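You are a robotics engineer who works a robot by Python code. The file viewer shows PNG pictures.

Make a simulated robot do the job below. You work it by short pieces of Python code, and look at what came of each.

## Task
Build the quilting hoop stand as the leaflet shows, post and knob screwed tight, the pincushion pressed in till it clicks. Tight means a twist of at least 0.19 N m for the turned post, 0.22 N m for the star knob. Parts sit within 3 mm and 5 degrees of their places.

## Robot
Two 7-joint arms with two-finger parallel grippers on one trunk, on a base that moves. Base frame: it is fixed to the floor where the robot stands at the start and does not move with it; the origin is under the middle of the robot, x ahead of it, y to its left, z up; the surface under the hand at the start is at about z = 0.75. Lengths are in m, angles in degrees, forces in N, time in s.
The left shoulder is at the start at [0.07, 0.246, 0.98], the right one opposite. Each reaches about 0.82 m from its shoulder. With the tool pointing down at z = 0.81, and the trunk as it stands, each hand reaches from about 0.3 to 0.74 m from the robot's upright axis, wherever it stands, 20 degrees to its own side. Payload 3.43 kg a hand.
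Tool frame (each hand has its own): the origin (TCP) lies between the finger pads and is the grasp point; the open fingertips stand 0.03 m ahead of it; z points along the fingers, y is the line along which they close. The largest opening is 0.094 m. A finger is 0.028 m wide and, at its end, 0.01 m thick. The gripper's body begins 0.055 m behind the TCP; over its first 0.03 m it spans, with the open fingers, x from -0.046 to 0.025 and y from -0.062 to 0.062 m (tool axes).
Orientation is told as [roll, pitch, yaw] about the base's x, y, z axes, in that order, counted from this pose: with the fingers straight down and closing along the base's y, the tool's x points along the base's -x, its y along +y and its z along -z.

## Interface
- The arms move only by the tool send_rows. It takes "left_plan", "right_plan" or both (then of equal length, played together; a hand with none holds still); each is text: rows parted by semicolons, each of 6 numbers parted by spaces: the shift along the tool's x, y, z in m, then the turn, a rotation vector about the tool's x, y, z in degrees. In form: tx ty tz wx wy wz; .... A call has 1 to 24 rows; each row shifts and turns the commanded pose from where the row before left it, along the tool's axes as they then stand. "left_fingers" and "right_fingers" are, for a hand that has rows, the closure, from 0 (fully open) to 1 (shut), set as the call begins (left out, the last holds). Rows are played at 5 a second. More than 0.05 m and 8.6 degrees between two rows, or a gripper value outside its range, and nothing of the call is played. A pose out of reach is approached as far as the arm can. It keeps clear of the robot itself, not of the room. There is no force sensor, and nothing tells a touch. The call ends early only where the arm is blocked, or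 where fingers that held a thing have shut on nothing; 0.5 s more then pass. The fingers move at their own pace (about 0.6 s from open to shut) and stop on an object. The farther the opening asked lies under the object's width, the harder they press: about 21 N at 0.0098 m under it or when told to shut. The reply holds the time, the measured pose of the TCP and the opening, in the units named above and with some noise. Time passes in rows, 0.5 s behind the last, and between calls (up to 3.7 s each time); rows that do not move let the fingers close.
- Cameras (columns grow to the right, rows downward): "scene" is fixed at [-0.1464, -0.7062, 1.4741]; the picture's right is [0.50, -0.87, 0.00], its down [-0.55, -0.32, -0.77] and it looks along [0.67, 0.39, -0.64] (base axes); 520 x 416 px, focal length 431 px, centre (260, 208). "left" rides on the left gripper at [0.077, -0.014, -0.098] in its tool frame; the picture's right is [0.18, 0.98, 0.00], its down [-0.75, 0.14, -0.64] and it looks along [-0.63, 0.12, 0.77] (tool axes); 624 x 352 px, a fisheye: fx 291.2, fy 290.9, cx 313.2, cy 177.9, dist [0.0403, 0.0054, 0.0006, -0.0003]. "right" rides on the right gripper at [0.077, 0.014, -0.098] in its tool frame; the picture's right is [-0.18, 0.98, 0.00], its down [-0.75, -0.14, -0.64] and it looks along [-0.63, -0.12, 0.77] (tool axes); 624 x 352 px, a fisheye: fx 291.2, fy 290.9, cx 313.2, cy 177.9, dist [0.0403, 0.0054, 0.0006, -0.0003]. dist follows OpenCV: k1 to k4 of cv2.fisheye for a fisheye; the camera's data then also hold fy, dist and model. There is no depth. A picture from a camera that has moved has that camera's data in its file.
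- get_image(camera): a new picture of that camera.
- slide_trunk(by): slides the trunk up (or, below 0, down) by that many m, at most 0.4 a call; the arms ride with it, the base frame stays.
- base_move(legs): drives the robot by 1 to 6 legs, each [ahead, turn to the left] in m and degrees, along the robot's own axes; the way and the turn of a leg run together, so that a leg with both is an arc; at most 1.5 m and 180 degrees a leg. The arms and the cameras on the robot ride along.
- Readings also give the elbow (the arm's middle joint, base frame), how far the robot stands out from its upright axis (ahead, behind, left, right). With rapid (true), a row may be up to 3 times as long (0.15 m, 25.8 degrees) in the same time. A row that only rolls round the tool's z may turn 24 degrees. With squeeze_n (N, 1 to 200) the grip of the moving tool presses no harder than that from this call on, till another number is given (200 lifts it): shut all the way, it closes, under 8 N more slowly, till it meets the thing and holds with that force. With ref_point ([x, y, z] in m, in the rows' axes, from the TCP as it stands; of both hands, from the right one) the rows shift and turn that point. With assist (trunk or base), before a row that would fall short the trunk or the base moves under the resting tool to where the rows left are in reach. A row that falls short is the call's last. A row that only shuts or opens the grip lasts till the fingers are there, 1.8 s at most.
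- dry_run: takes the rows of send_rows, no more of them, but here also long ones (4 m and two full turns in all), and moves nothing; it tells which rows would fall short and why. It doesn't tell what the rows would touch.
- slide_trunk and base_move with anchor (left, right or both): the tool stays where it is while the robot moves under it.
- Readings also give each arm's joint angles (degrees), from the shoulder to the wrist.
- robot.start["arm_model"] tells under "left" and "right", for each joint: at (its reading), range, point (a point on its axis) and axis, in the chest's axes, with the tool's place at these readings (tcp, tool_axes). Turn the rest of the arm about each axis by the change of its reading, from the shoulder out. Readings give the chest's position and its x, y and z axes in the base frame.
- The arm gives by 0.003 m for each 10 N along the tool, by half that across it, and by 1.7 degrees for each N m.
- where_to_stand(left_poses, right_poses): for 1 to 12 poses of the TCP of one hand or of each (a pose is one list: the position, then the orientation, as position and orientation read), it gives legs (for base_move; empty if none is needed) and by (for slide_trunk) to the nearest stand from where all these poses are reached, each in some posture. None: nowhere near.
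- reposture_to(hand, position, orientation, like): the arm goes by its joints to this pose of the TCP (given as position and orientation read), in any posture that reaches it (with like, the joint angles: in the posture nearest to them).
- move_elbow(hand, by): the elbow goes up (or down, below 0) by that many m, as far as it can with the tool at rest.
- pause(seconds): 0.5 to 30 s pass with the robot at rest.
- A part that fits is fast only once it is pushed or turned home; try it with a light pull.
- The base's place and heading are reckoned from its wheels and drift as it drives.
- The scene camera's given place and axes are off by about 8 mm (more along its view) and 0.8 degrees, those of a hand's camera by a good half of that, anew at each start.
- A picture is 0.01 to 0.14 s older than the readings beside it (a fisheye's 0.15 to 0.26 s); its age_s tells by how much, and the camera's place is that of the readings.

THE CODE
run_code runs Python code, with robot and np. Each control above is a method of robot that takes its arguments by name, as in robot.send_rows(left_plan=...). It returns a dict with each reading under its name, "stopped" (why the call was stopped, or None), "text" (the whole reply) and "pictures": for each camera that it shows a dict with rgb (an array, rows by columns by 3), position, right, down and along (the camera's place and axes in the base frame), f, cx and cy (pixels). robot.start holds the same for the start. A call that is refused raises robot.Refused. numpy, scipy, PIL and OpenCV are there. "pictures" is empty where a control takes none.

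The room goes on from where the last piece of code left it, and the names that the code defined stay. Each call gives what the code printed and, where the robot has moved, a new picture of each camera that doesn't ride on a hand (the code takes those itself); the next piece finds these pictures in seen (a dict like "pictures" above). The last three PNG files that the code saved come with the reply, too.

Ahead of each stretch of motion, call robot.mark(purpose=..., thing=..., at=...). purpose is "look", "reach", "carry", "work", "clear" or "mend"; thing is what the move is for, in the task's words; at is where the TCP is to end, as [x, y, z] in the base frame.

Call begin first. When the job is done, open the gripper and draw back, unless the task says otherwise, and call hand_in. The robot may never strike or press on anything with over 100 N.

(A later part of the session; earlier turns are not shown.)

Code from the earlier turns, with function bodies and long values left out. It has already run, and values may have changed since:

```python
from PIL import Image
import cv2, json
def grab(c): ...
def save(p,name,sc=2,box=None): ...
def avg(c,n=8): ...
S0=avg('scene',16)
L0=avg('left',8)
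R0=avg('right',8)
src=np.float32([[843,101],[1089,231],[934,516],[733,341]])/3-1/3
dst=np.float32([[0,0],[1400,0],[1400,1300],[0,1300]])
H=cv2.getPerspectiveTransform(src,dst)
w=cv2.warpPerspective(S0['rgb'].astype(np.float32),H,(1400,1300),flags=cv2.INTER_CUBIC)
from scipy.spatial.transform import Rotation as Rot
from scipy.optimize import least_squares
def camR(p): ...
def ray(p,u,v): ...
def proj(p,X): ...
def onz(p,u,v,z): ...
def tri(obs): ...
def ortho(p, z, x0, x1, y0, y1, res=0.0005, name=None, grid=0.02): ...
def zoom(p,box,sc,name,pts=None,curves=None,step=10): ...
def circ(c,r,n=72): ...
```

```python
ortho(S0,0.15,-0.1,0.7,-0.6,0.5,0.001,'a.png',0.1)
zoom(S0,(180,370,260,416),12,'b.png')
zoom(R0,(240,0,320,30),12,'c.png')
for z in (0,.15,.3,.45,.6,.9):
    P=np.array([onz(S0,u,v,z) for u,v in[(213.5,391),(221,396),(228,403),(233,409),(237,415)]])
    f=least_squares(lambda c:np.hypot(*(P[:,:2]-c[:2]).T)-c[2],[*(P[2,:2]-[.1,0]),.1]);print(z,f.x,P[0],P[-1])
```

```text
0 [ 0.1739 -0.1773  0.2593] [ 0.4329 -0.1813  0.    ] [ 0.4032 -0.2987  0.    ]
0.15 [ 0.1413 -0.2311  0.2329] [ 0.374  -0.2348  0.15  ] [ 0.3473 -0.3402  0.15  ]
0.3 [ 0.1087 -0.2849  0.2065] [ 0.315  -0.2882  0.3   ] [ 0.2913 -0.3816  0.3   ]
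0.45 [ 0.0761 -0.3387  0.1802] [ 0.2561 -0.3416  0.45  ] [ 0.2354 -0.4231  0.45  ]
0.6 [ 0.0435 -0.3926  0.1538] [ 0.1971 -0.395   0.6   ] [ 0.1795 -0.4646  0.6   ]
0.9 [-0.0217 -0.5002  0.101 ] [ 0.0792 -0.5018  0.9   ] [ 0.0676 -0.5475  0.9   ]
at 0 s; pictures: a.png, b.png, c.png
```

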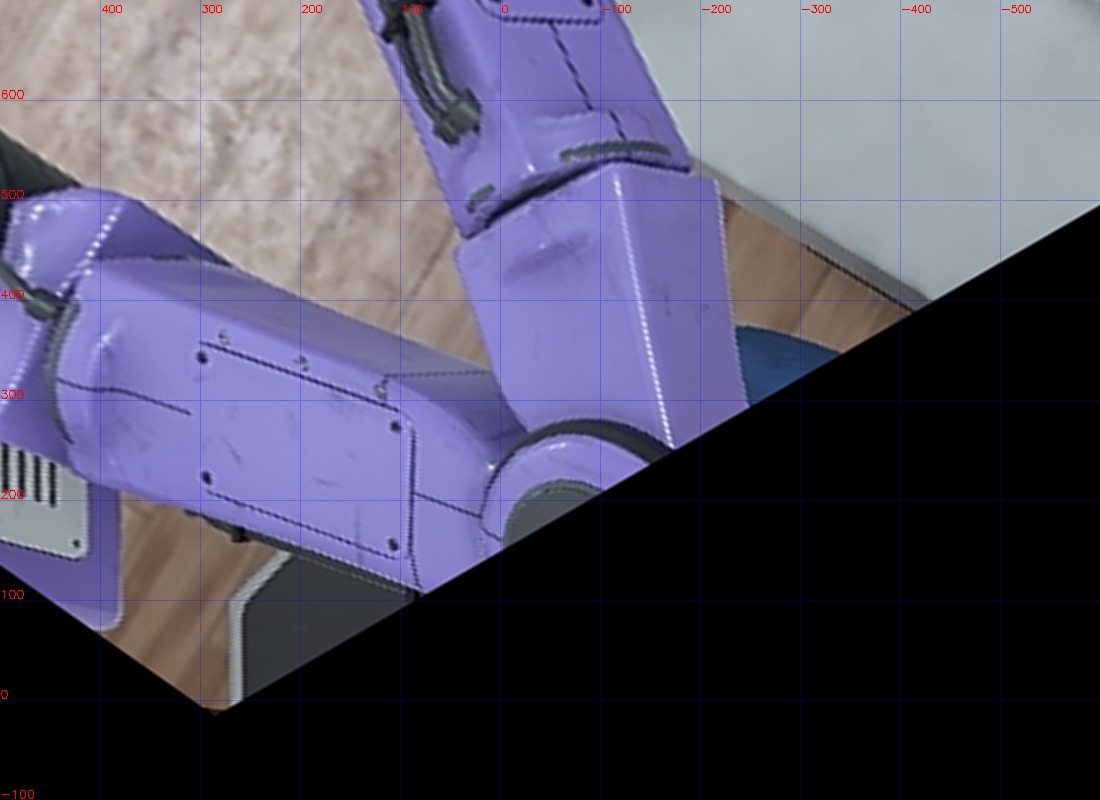

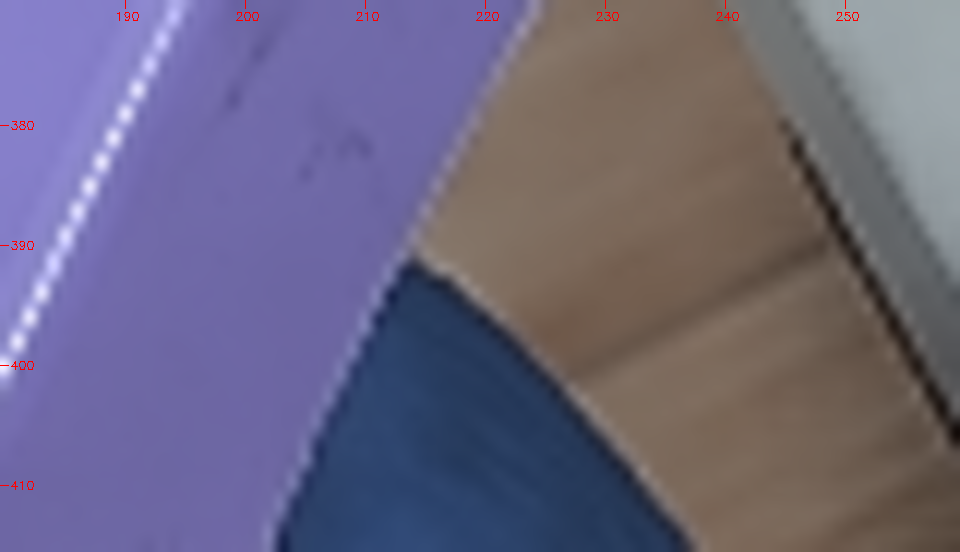

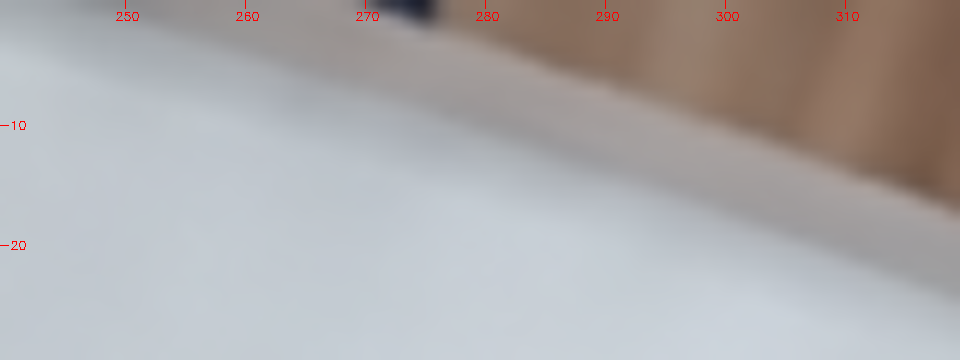

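```python
AM=robot.start['arm_model']
def fk(h,q):
    m=AM[h];Rm=np.eye(3);t=np.zeros(3);el=None
    for i in range(7):
        a=np.array(m['axis'][i]);a=a/np.linalg.norm(a);p=np.array(m['point'][i])
        if i==3: el=Rm@p+t
        Ri=Rot.from_rotvec(a*np.radians(q[i]-m['at'][i])).as_matrix()
        t=t+Rm@(p-Ri@p);Rm=Rm@Ri
    return Rm@np.array(m['tcp'])+t,Rm@np.array(m['tool_axes']).T,el
R00=np.diag([-1.,1,-1])
def ori(r,p,y): return Rot.from_euler('xyz',[r,p,y],degrees=True).as_matrix()@R00
def rpy(Rm): return Rot.from_matrix(Rm@R00).as_euler('xyz',degrees=True)
def ik(h,P,Rm,q0,chest,w=0.002):
    lo,hi=np.array(AM[h]['range']).T
    def f(q):
        p,r,_=fk(h,q);return np.r_[(p+chest-P)*100,Rot.from_matrix(r@Rm.T).as_rotvec()*20,w*(q-q0)]
    s=least_squares(f,np.clip(q0,lo+2.1,hi-2.1),bounds=(lo+2,hi-2));return s.x,np.linalg.norm(s.fun[:6])*10
print('clamp',onz(S0,488,295,0.772))
r=robot.get_image(camera='right');print({k:v for k,v in r.items() if k not in('pictures',)})
for ch in ([0.2,0,1.08],[0.22,0,1.1]):
  print(ch);q=np.array(AM['right']['at'])
  for nm,P,y in [('pin',(0.375,-0.65,0.79),-30),('ring',(0.615,0.05,0.81),0),('post',(0.465,-0.547,0.86),0),('stand',(0.68,0,0.9),0),('bar',(0.575,-0.39,0.78),57),('inner',(0.66,-0.43,0.79),45),('outer',(0.47,-0.76,0.79),-60),('clamp',(0.54,-0.83,0.79),-100),('top',(0.59,0.07,1.0),0)]:
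    q,e=ik('right',np.array(P),ori(0,0,y),q,np.array(ch));print(nm,q.round(),round(e,1),fk('right',q)[2]+ch)
```

```text
clamp [ 0.5798 -0.8273  0.772 ]
{'stopped': None, 'text': 'taken', 'taken': ''}
[0.2, 0, 1.08]
pin [101. 134.  71. 105. -71. -97.  33.] 0.0 [ 0.0945 -0.4744  1.0374]
ring [ 93.  10.  74.  96. -62. -89. 111.] 0.0 [ 0.5599 -0.2692  1.0887]
post [  97.  124.   81.  121.  -61. -108.   32.] 0.0 [ 0.1324 -0.5017  1.0586]
stand [102.  18.  78.  92. -49. -98. 102.] 0.0 [ 0.5497 -0.3066  1.1327]
bar [ 92.  92.  68. 122. -75. -88.   1.] 0.0 [ 0.2897 -0.5363  1.0699]
inner [ 93.  79.  70. 101. -67. -88.   3.] 0.0 [ 0.3522 -0.5252  1.0749]
outer [ 90. 102.  72.  64. -56. -87.  47.] 0.0 [ 0.2376 -0.5352  1.0708]
clamp [ 72.  69.  78.  11. -37. -90.  66.] 17.7 [ 0.3904 -0.5071  1.0344]
top [ 118.    8.   81.   96.  -31. -101.  115.] 0.0 [ 0.5283 -0.2593  1.2133]
[0.22, 0, 1.1]
pin [103. 137.  68. 105. -74. -96.  29.] 0.0 [ 0.1038 -0.4629  1.0449]
ring [ 91.  10.  73.  99. -66. -87. 114.] 0.0 [ 0.58   -0.2692  1.0982]
post [  94.  128.   79.  123.  -65. -102.   27.] 0.0 [ 0.1355 -0.4923  1.0841]
stand [101.  19.  77.  96. -52. -95. 104.] 0.0 [ 0.5696 -0.3121  1.1466]
bar [ 90.  94.  66. 125. -80. -84.   0.] 0.0 [ 0.2971 -0.5368  1.0881]
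inner [ 92.  82.  69. 105. -71. -84.   3.] 0.0 [ 0.359  -0.5287  1.0915]
outer [ 89. 104.  69.  65. -56. -83.  44.] 0.0 [ 0.2476 -0.5339  1.0904]
clamp [ 67.  70.  79.  11. -33. -88.  63.] 14.4 [ 0.4023 -0.5089  1.0452]
top [117.   9.  81. 101. -35. -98. 118.] 0.0 [ 0.5512 -0.2615  1.2274]
at 0 s; pictures: none, as the robot has not moved
```

```python
def show(r):
    print({k:v for k,v in r.items() if k not in('pictures','text','chest axes','stands out')})
robot.mark(purpose='reach',thing='pincushion',at=[0.478,-0.429,0.99])
r=robot.slide_trunk(by=0.08);show(r)
L1=avg('left',6);R1=avg('right',6)
r=robot.base_move(legs=[[0.21,0]]);show(r)
S2=avg('scene',8);L2=avg('left',8);R2=avg('right',8)
save(L1,'a.png');save(L2,'l.png');save(R2,'r.png')
```

```text
{'stopped': None, 'time': 1.5, 'left_position': [0.5179, 0.2133, 1.1026], 'left_orientation': [-0.1, 0.0, 0.0], 'left_opening': 0.0939, 'left_joint angles': [162.2, 2.7, 8.1, 83.6, 23.4, -94.7, 36.4], 'left_elbow': [0.1852, 0.2568, 1.3272], 'right_position': [0.2675, -0.4299, 0.9892], 'right_orientation': [-0.1, 0.0, 0.1], 'right_opening': 0.094, 'right_joint angles': [86.5, 118.2, 117.3, 135.5, -21.7, -133.6, 69.6], 'right_elbow': [-0.0414, -0.5145, 1.0803], 'trunk travel left (down, up)': [-0.64, 0.2], 'robot x, y, heading': [-0.0004, 0.0003, -0.1], 'chest position': [0.001, 0.0007, 1.0603]}
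{'stopped': None, 'time': 3.8, 'left_position': [0.7282, 0.2117, 1.1033], 'left_orientation': [-0.1, 0.0, 0.0], 'left_opening': 0.0939, 'left_joint angles': [162.2, 2.7, 8.1, 83.5, 23.4, -94.9, 36.4], 'left_elbow': [0.3992, 0.2557, 1.3262], 'right_position': [0.4774, -0.4301, 0.9907], 'right_orientation': [-0.1, -0.1, 0.0], 'right_opening': 0.094, 'right_joint angles': [86.4, 118.2, 117.5, 135.4, -21.6, -133.7, 69.7], 'right_elbow': [0.1677, -0.514, 1.0798], 'trunk travel left (down, up)': [-0.64, 0.2], 'robot x, y, heading': [0.2123, -0.0031, -0.4], 'chest position': [0.2101, -0.0005, 1.0594]}
at 4 s; pictures: scene, a.png, l.png, r.png
```

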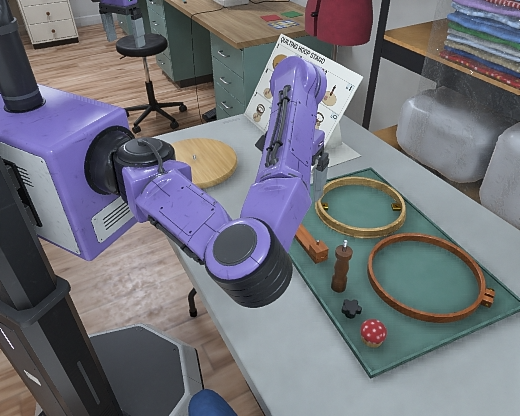

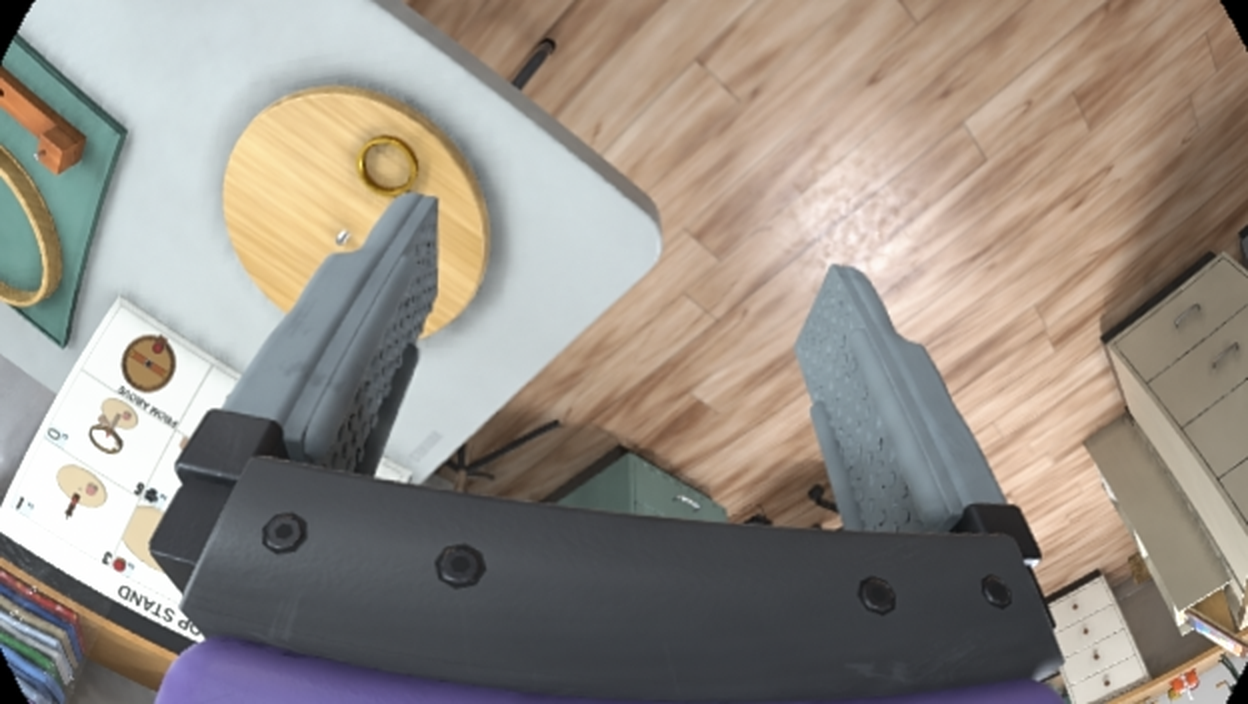

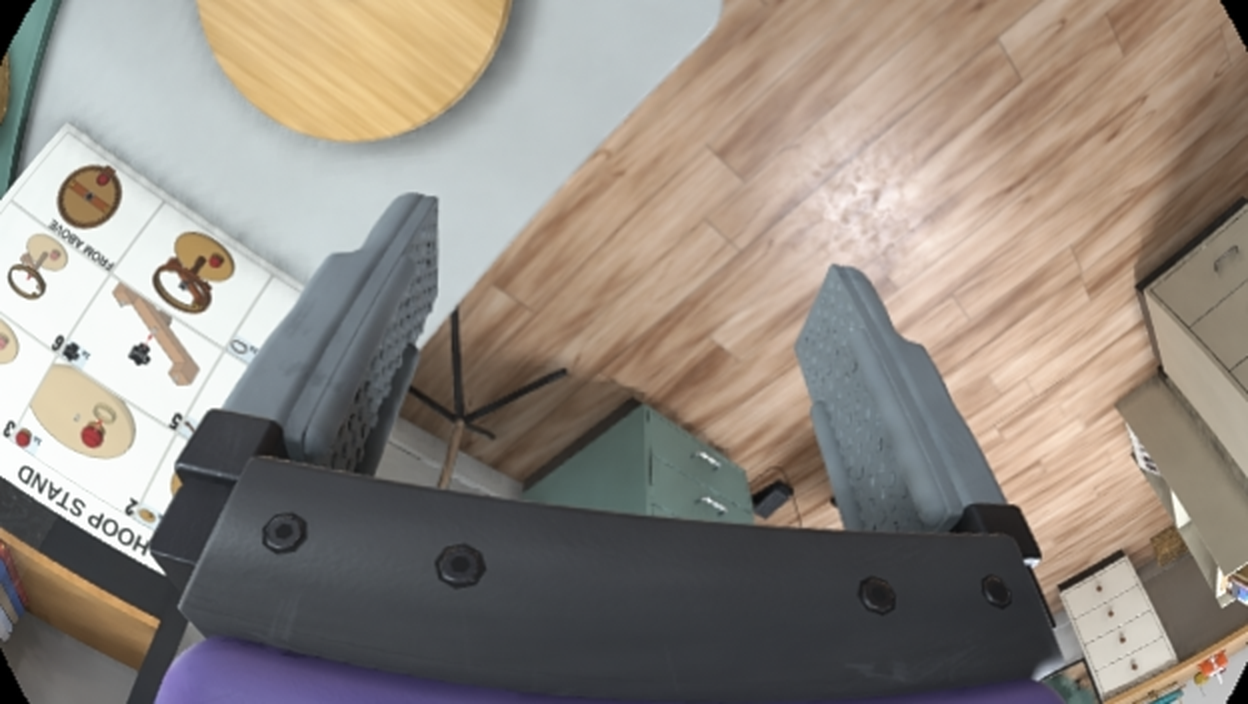

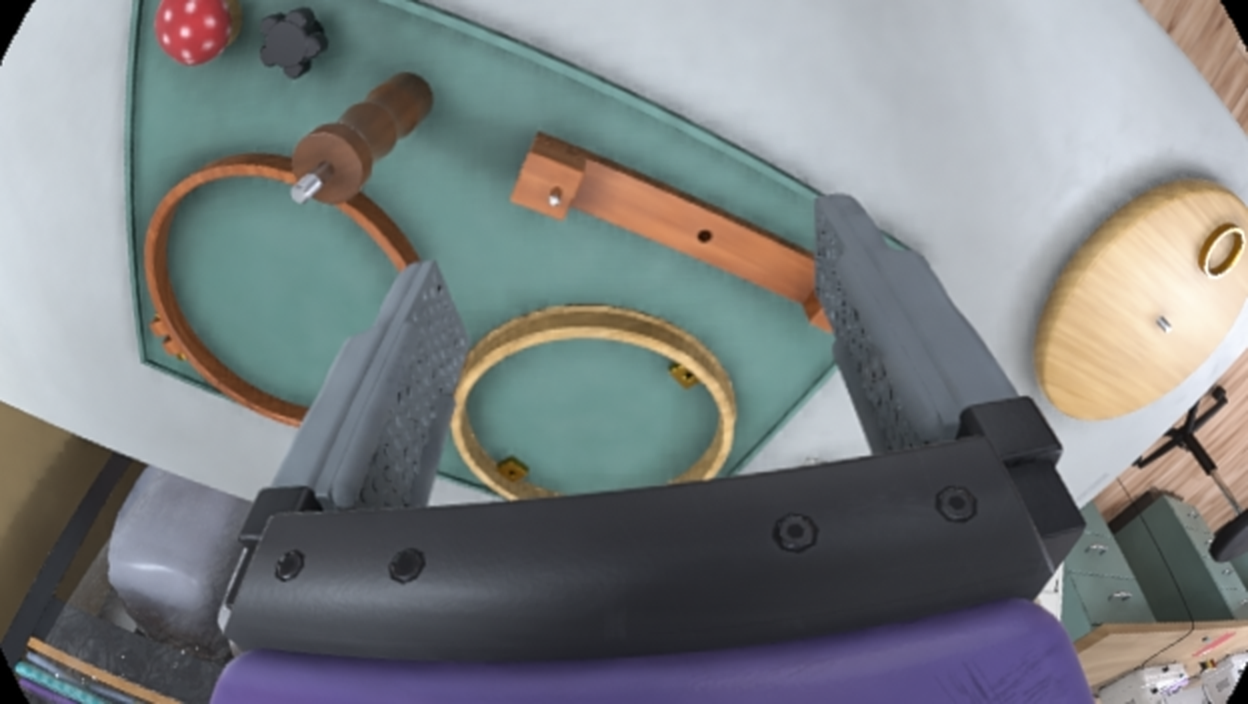

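```python
def persp(p,u,v,fov,n,name,up=None,asp=1.0):
    z=ray(p,u,v);up=np.array([0,0,1.]) if up is None else np.asarray(up,float)
    x=np.cross(z,up);x/=np.linalg.norm(x);y=np.cross(z,x);t=np.tan(np.radians(fov/2))
    a,b=np.meshgrid(np.linspace(-t,t,n),np.linspace(-t*asp,t*asp,int(n*asp)))
    X=p['position']+z+a[...,None]*x+b[...,None]*y;uv=proj(p,X).astype(np.float32)
    im=np.clip(cv2.remap(np.asarray(p['rgb'],np.float32),uv[...,0],uv[...,1],cv2.INTER_LANCZOS4),0,255).astype(np.uint8)
    Image.fromarray(im).save(name)
persp(L2,62,140,34,1200,'a.png')
zoom(R2,(65,0,245,215),6,'b.png')
zoom(R2,(220,55,430,255),6,'c.png')
```

```text
at 4 s; pictures: a.png, b.png, c.png
```

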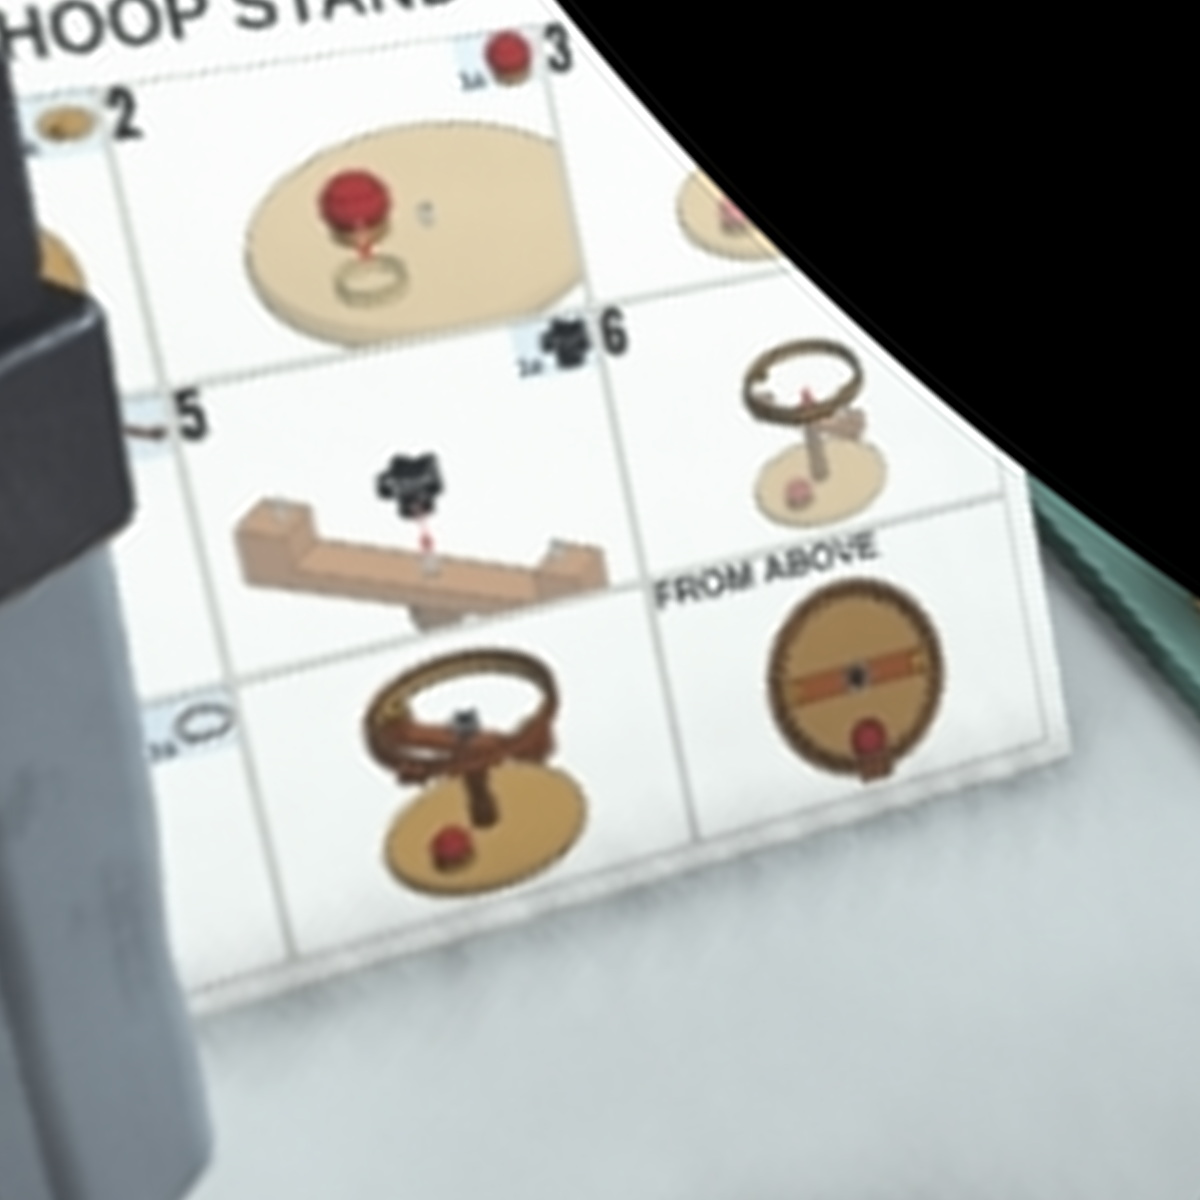

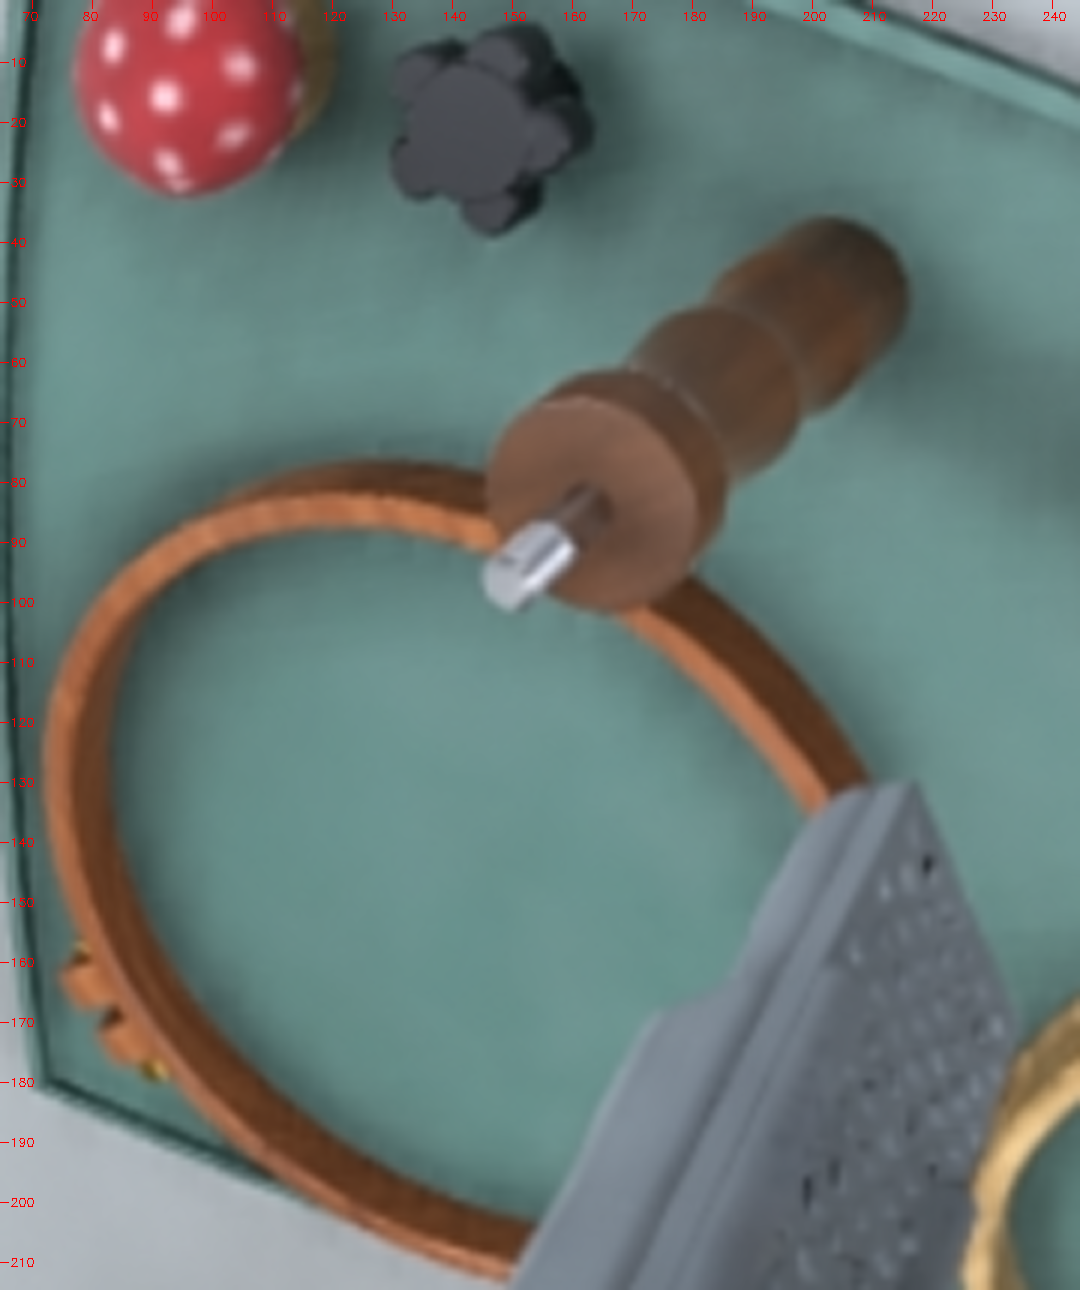

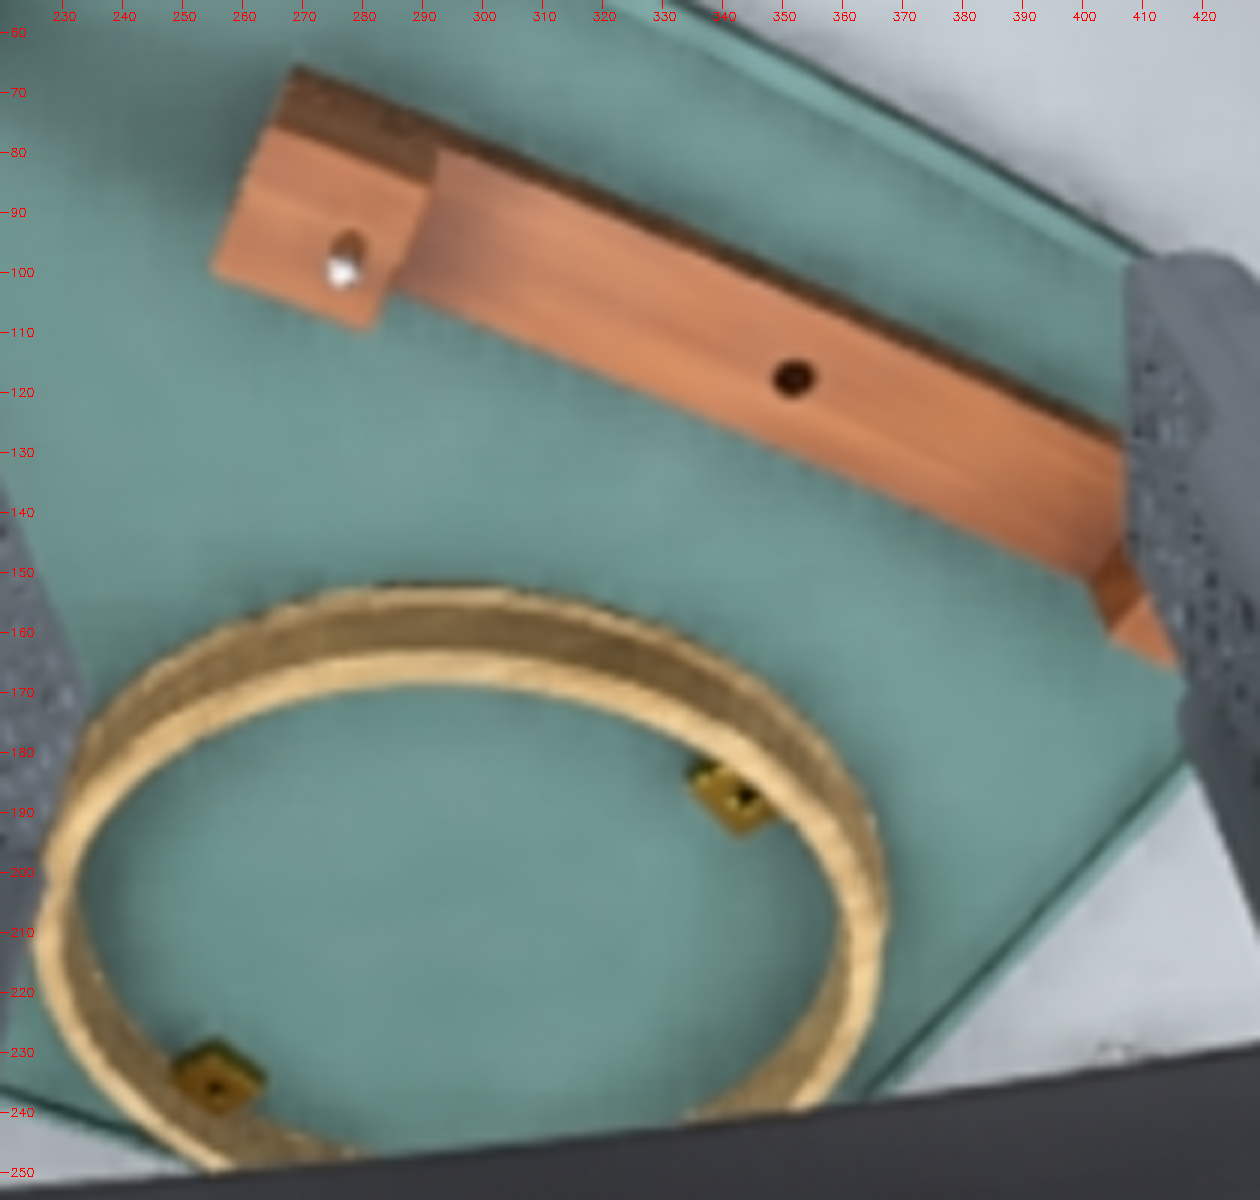

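```python
for i in range(4):
    p=grab('right');print(p['position'],p['along'],p['right'])
zoom(S0,(320,230,400,355),10,'a.png')
zoom(R0,(100,130,270,260),7,'b.png')
zoom(R1,(130,90,330,260),6,'c.png')
```

```text
[ 0.3996 -0.4161  1.0876] [ 0.6325 -0.1181 -0.7655] [ 0.1829  0.9831 -0.0004]
[ 0.3996 -0.4161  1.0876] [ 0.6325 -0.1181 -0.7655] [ 0.1829  0.9831 -0.0004]
[ 0.3996 -0.4161  1.0876] [ 0.6325 -0.1181 -0.7655] [ 0.1829  0.9831 -0.0004]
[ 0.3996 -0.4161  1.0876] [ 0.6325 -0.1181 -0.7655] [ 0.1829  0.9831 -0.0004]
at 4 s; pictures: a.png, b.png, c.png
```

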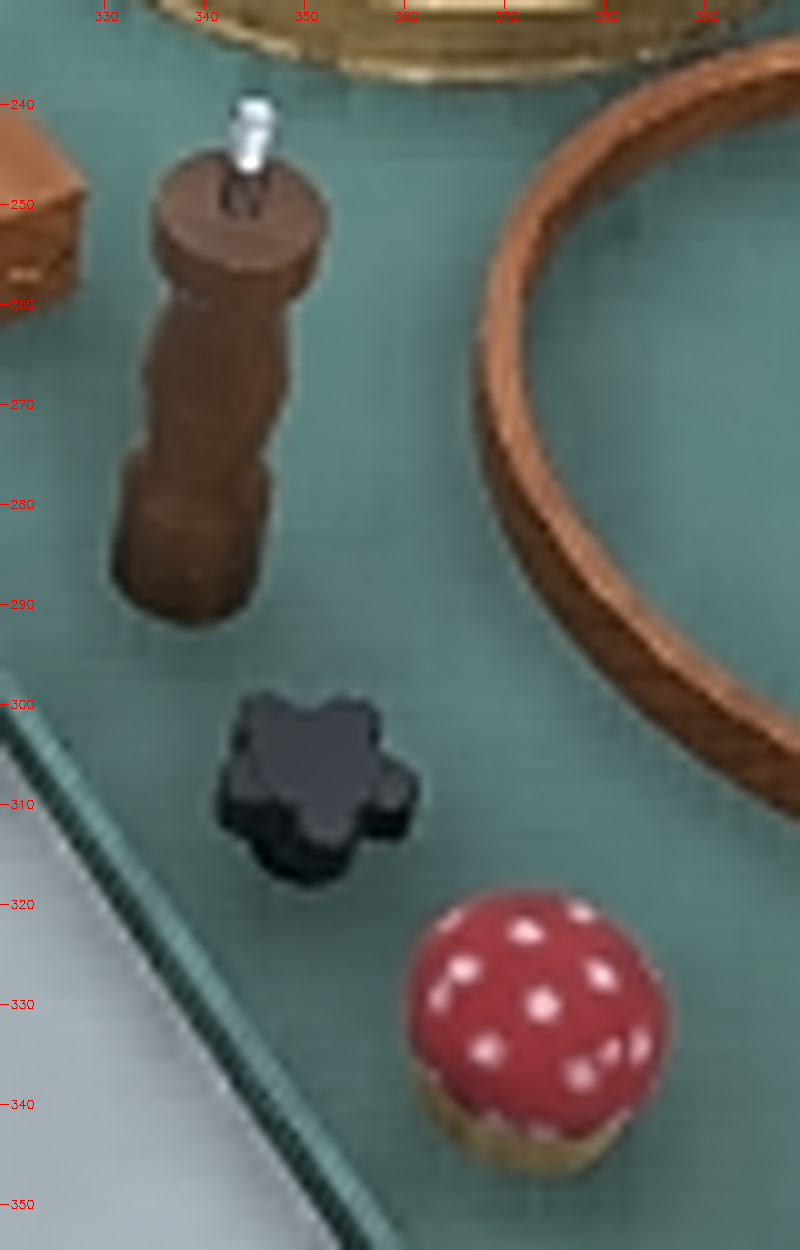

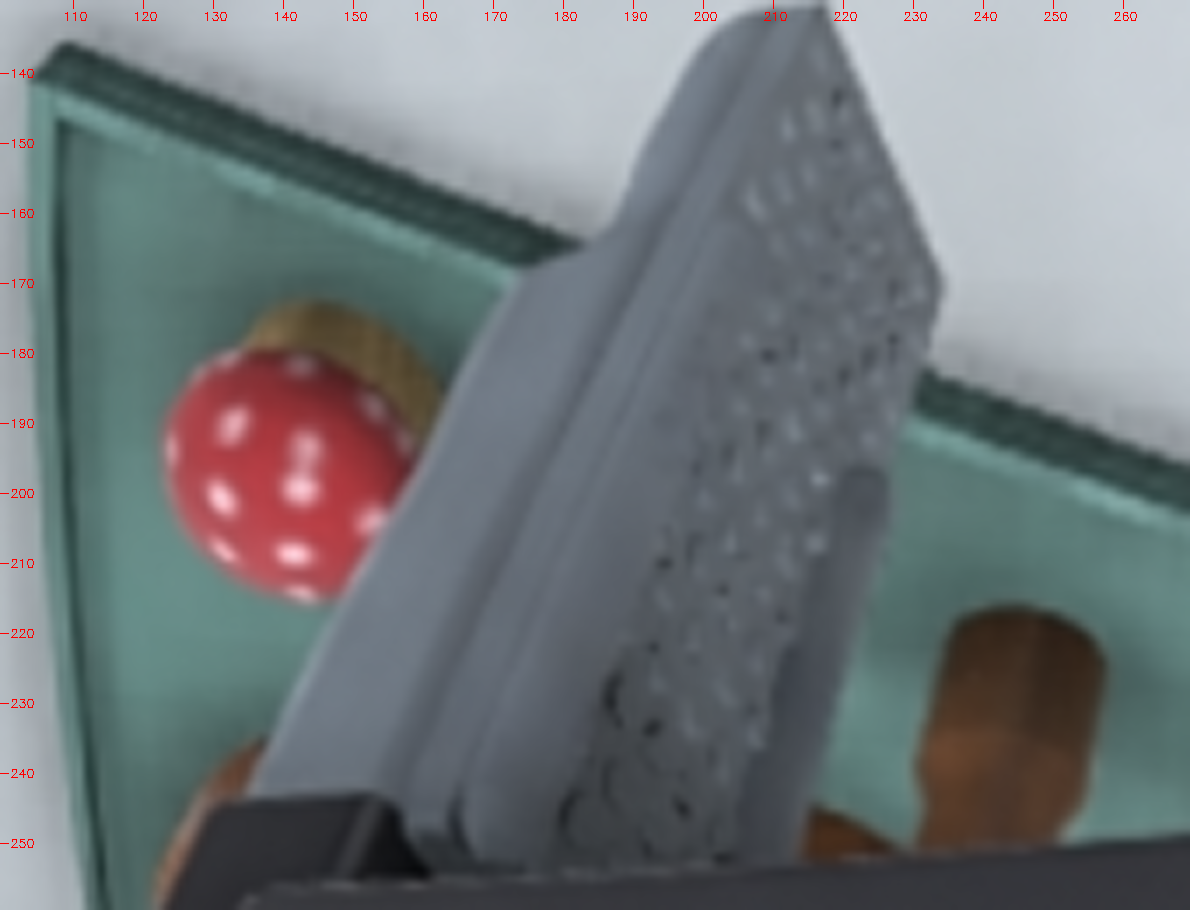

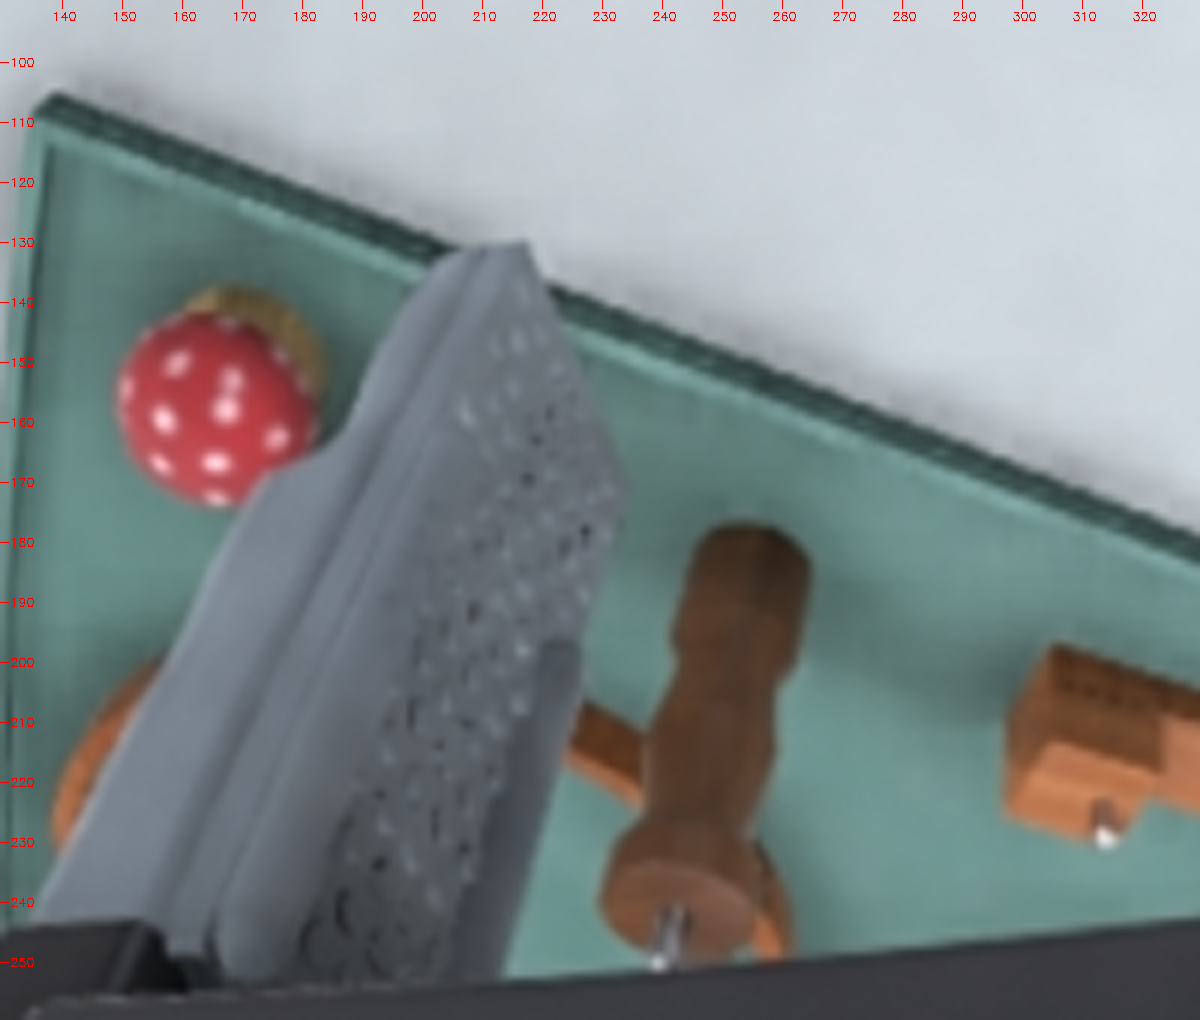

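```python
F={'pin':[(S0,373.2,330.8),(R1,165.5,157.5),(R0,141.5,197.5),(R2,96,12)],
'ptop':[(S0,343.6,250.3),(R1,242.5,241),(R2,163.5,83.5)],
'pstud':[(S0,345,240.5),(R2,149,97)],
'pbot':[(S0,338.2,285.8),(R2,202.5,49),(R1,254.7,185)],
'knob':[(S0,351.3,306),(R2,144,22)],
'hole':[(R2,352,117.7),(S0,296.5,226.3)],
'barc':[(R2,269,65.3),(R1,305.7,197),(S0,315.7,263)],
'bart':[(R2,255,99.5),(R1,297,224.5),(S0,328.3,248.5)],
'stud':[(S0,194,156.5),(L1,171.5,118.5),(R2,581.5,162),(R0,561,268)],
'ring':[(S0,167.8,164.2),(L1,193.8,83),(R2,611.5,125),(R0,591,241.5),(L0,174,106)]}
for k,o in F.items(): print(k,*tri(o))
def ang(p,a,b): return np.arccos(ray(p,*a)@ray(p,*b))
X=tri(F['pin'])[0];print('pin dia',ang(S0,(360,330.8),(386.6,330.8))*np.linalg.norm(X-S0['position']))
X=tri(F['ptop'])[0];print('ptop dia',ang(S0,(334.9,250.3),(352.4,250.3))*np.linalg.norm(X-S0['position']))
X=tri(F['pbot'])[0];print('pbot dia',ang(S0,(330.6,285.8),(345.7,285.8))*np.linalg.norm(X-S0['position']))
# finger tips as the hand camera sees them
Rt=ori(*r['right_orientation']);Pt=np.array(r['right_position'])
for s in(-1,1):
  for x in(.014,-.014): print(s,x,proj(R2,Pt+Rt@[x,s*.047,.03]))
for uv,s in[((217.5,130),-1),((234.5,171),-1),((407,98.5),1),((407,146),1)]:
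    d=Rt.T@ray(R2,*uv);o=Rt.T@(R2['position']-Pt);print(o+d*(s*.047-o[1])/d[1],o+d*(.03-o[2])/d[2])
print(Rt.T@(R2['position']-Pt),Rt.T@camR(R2))
```

```text
pin [ 0.3657 -0.6538  0.7872] [array([0.4, 1.1]), array([0.7, 1.5]), array([0.2, 1. ]), array([ 0.3, -1.9])]
ptop [ 0.4519 -0.5512  0.8726] [array([0.9, 0.6]), array([1.2, 1.8]), array([ 0.4, -2.6])]
pstud [ 0.452  -0.5498  0.9012] [array([ 0.7, -0.5]), array([ 0.8, -2. ])]
pbot [ 0.4525 -0.5524  0.7671] [array([0.6, 0.5]), array([ 0.6, -1.7]), array([0.5, 1.3])]
knob [ 0.4005 -0.5977  0.7892] [array([ 0.5, -0.3]), array([ 0.5, -0.9])]
hole [ 0.5679 -0.3986  0.7791] [array([ 1.6, -2. ]), array([ 1.2, -0.4])]
barc [ 0.4913 -0.4833  0.7646] [array([ 0.9, -1.4]), array([0.3, 0.8]), array([0.6, 0.3])]
bart [ 0.5151 -0.5006  0.7982] [array([ 1.1, -2.3]), array([0.5, 1.3]), array([1. , 0.3])]
stud [ 0.6968 -0.0007  0.7826] [array([ 2. , -1.8]), array([ 0.7, -1. ]), array([ 0.9, -1.9]), array([ 0.2, -1.1])]
ring [0.6276 0.0425 0.7814] [array([ 1.8, -2. ]), array([ 0.5, -0.5]), array([ 0. , -1.3]), array([ 0.1, -0.4]), array([ 1.2, -2.5])]
pin dia 0.04785054801609966
ptop dia 0.033572925480640704
pbot dia 0.03136296402016199
-1 0.014 [219.7549 129.5239]
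-1 -0.014 [237.3435 171.0221]
1 0.014 [404.4346  98.8636]
1 -0.014 [404.8411 145.9987]
[ 0.0153 -0.047   0.0273] [ 0.014  -0.0483  0.03  ]
[-0.0113 -0.047   0.0266] [-0.0137 -0.0486  0.03  ]
[0.0164 0.047  0.0252] [0.014  0.0483 0.03  ]
[-0.011   0.047   0.0255] [-0.0142  0.0482  0.03  ]
[ 0.0776  0.0138 -0.0971] [[-0.183  -0.7538 -0.6312]
 [ 0.9831 -0.1409 -0.1167]
 [-0.001  -0.6419  0.7668]]
at 4 s; pictures: none, as the robot has not moved
```

```python
from scipy.interpolate import PchipInterpolator
CMD={h:[np.array(r[h+'_position']),ori(*r[h+'_orientation'])] for h in('left','right')}
LAST=r;LOG=[]
def path(h,wps,v=0.04,w=7.5,nmin=2,n=None):
    # wps: [(pos,[roll,pitch,yaw])...]; smooth curve, eased at both ends
    e0=rpy(CMD[h][1]);e1=np.array(wps[0][1],float);e0[2]+=360*np.round((e1[2]-e0[2])/360)
    K=np.array([np.r_[CMD[h][0],e0]]+[np.r_[p,e] for p,e in wps],float)
    d=np.maximum(np.linalg.norm(np.diff(K[:,:3],axis=0),axis=1)/v,np.linalg.norm(np.diff(K[:,3:],axis=0),axis=1)/w)+1e-6
    s=np.r_[0,np.cumsum(d)];D=PchipInterpolator(s,K)(np.linspace(0,s[-1],400))
    Rs=Rot.from_euler('xyz',D[:,3:],degrees=True)
    c=np.r_[0,np.cumsum(np.maximum(np.linalg.norm(np.diff(D[:,:3],axis=0),axis=1)/v,np.degrees((Rs[:-1].inv()*Rs[1:]).magnitude())/w)+1e-9)]
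    if n is None: n=max(nmin,int(np.ceil(c[-1]+1.4)))
    sp=np.minimum(1,np.minimum(np.arange(n)+1,n-np.arange(n))*0.45);u=np.cumsum(sp)/sp.sum()*c[-1]
    Q=np.stack([np.interp(u,c,D[:,i]) for i in range(6)],1)
    return [(q[:3],ori(*q[3:])) for q in Q]
def rows(h,poses):
    p,Rm=CMD[h];out=[]
    for P,Q in poses:
        out.append(' '.join('%.5f'%x for x in Rm.T@(P-p))+' '+' '.join('%.4f'%x for x in Rot.from_matrix(Rm.T@Q).as_rotvec(degrees=True)));p,Rm=P,Q
    return '; '.join(out)
def play(left=None,right=None,lf=None,rf=None,dry=False,**kw):
    global LAST
    pl={h:list(x) for h,x in(('left',left),('right',right)) if x};n=max(map(len,pl.values()))
    for h in pl: pl[h]+=[pl[h][-1]]*(n-len(pl[h]));kw[h+'_plan']=rows(h,pl[h])
    if dry: print(n,robot.dry_run(**kw)['text']);return
    if lf is not None: kw['left_fingers']=lf
    if rf is not None: kw['right_fingers']=rf
    r=robot.send_rows(**kw);LAST=r
    for h in pl:
        CMD[h]=[np.array(pl[h][-1][0]),np.array(pl[h][-1][1])]
        print(h,'n',n,'t',r['time'],r[h+'_position'],r[h+'_orientation'],'open',r[h+'_opening'],'err mm',((np.array(r[h+'_position'])-CMD[h][0])*1000).round(1),Rot.from_matrix(ori(*r[h+'_orientation'])@CMD[h][1].T).as_rotvec(degrees=True).round(1),'q',r[h+'_joint angles'],'el',r[h+'_elbow'])
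    LOG.append(({h:[x.copy() for x in CMD[h]] for h in CMD},{k:v for k,v in r.items() if k!='pictures'}))
    if r['stopped']: print('STOPPED',r['stopped'],r['text'])
    return r
def hold(h,n=1): return [tuple(CMD[h])]*n
def clo(wd): return float(np.clip(1-wd/0.094,0,1))
V={}
def look(h,name,n=6,f=None):
    p=avg(h,n);p['hand']=h
    if h!='scene': p['tcp']=np.array(LAST[h+'_position']);p['Rt']=ori(*LAST[h+'_orientation']);p['open']=LAST[h+'_opening'];p['cmd']=[x.copy() for x in CMD[h]]
    V[name]=p;save(p,f or h[0]+'.png');return p
look('right','R2');look('left','L2')
robot.mark(purpose='reach',thing='pincushion',at=[0.366,-0.654,0.805])
pp=path('right',[((0.39,-0.61,0.97),(0,0,45)),((0.366,-0.654,0.90),(0,0,58))])
play(right=pp,dry=True)
r=play(right=pp,rf=clo(0.075));look('right','R3')
```

```text
10 every row is in reach
right n 10 t 6.4 [0.3648, -0.654, 0.8982] [0.0, -0.1, 58.1] open 0.0749 err mm [-1.2 -0.  -1.8] [ 0.1 -0.1  0.1] q [112.5, 136.5, 89.0, 107.8, -47.5, -139.8, -34.6] el [0.1062, -0.4667, 0.9875]
at 6 s; pictures: scene, l.png, r.png
```

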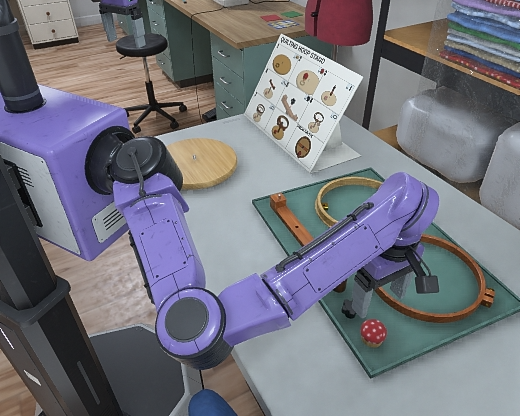

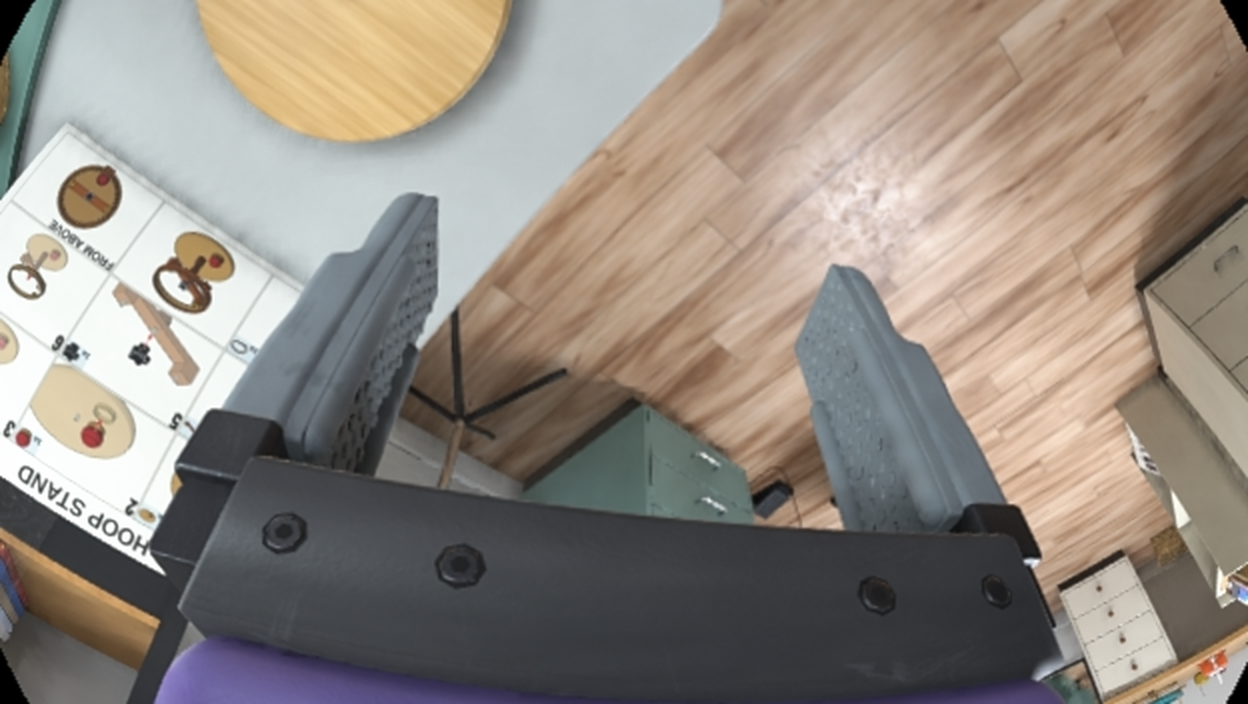

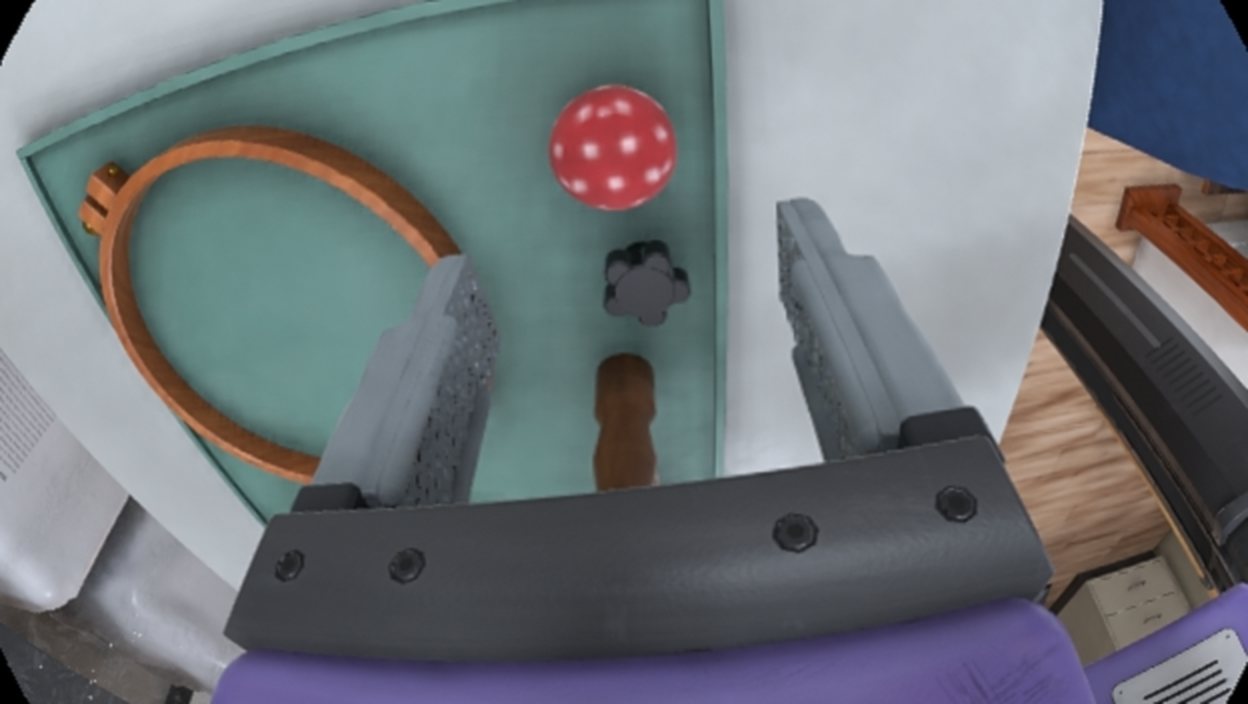

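```python
R3=V['R3'];S3=avg('scene',6)
for uv in[(545,64),(580,80),(622,95),(552,2),(600,2),(622,30)]:
    print(uv,[onz(R3,*uv,z) for z in(.7,.75,.8,.85,.9)])
for uv in[(189,405),(195,392),(207,389),(221,396),(237,415)]:
    print(uv,[onz(S3,*uv,z) for z in(.7,.75,.8,.85,.9)])
zoom(R3,(255,30,375,250),6,'a.png');zoom(S3,(130,280,280,416),7,'b.png');zoom(R3,(500,0,624,140),7,'c.png')
```

```text
(545, 64) [array([ 0.1491, -0.4698,  0.7   ]), array([ 0.1766, -0.5105,  0.75  ]), array([ 0.204 , -0.5513,  0.8   ]), array([ 0.2314, -0.592 ,  0.85  ]), array([ 0.2588, -0.6328,  0.9   ])]
(580, 80) [array([ 0.1015, -0.4119,  0.7   ]), array([ 0.137 , -0.4624,  0.75  ]), array([ 0.1725, -0.5129,  0.8   ]), array([ 0.2079, -0.5635,  0.85  ]), array([ 0.2434, -0.614 ,  0.9   ])]
(622, 95) [array([ 0.0222, -0.3305,  0.7   ]), array([ 0.0711, -0.3948,  0.75  ]), array([ 0.1199, -0.459 ,  0.8   ]), array([ 0.1688, -0.5233,  0.85  ]), array([ 0.2177, -0.5876,  0.9   ])]
(552, 2) [array([ 0.1107, -0.5358,  0.7   ]), array([ 0.1446, -0.5654,  0.75  ]), array([ 0.1785, -0.595 ,  0.8   ]), array([ 0.2124, -0.6246,  0.85  ]), array([ 0.2464, -0.6542,  0.9   ])]
(600, 2) [array([ 0.0372, -0.4972,  0.7   ]), array([ 0.0835, -0.5333,  0.75  ]), array([ 0.1299, -0.5694,  0.8   ]), array([ 0.1762, -0.6055,  0.85  ]), array([ 0.2225, -0.6417,  0.9   ])]
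(622, 30) [array([ 0.0064, -0.439 ,  0.7   ]), array([ 0.058 , -0.4849,  0.75  ]), array([ 0.1095, -0.5309,  0.8   ]), array([ 0.161 , -0.5768,  0.85  ]), array([ 0.2126, -0.6228,  0.9   ])]
(189, 405) [array([ 0.1139, -0.4072,  0.7   ]), array([ 0.0971, -0.4265,  0.75  ]), array([ 0.0803, -0.4458,  0.8   ]), array([ 0.0634, -0.4651,  0.85  ]), array([ 0.0466, -0.4844,  0.9   ])]
(195, 392) [array([ 0.139 , -0.4019,  0.7   ]), array([ 0.1206, -0.4216,  0.75  ]), array([ 0.1022, -0.4412,  0.8   ]), array([ 0.0837, -0.4609,  0.85  ]), array([ 0.0653, -0.4805,  0.9   ])]
(207, 389) [array([ 0.1549, -0.4178,  0.7   ]), array([ 0.1355, -0.4365,  0.75  ]), array([ 0.116 , -0.4551,  0.8   ]), array([ 0.0966, -0.4737,  0.85  ]), array([ 0.0771, -0.4923,  0.9   ])]
(221, 396) [array([ 0.1569, -0.448 ,  0.7   ]), array([ 0.1373, -0.4647,  0.75  ]), array([ 0.1177, -0.4814,  0.8   ]), array([ 0.0981, -0.4981,  0.85  ]), array([ 0.0785, -0.5147,  0.9   ])]
(237, 415) [array([ 0.1422, -0.4922,  0.7   ]), array([ 0.1236, -0.506 ,  0.75  ]), array([ 0.1049, -0.5198,  0.8   ]), array([ 0.0863, -0.5337,  0.85  ]), array([ 0.0676, -0.5475,  0.9   ])]
at 6 s; pictures: a.png, b.png, c.png
```

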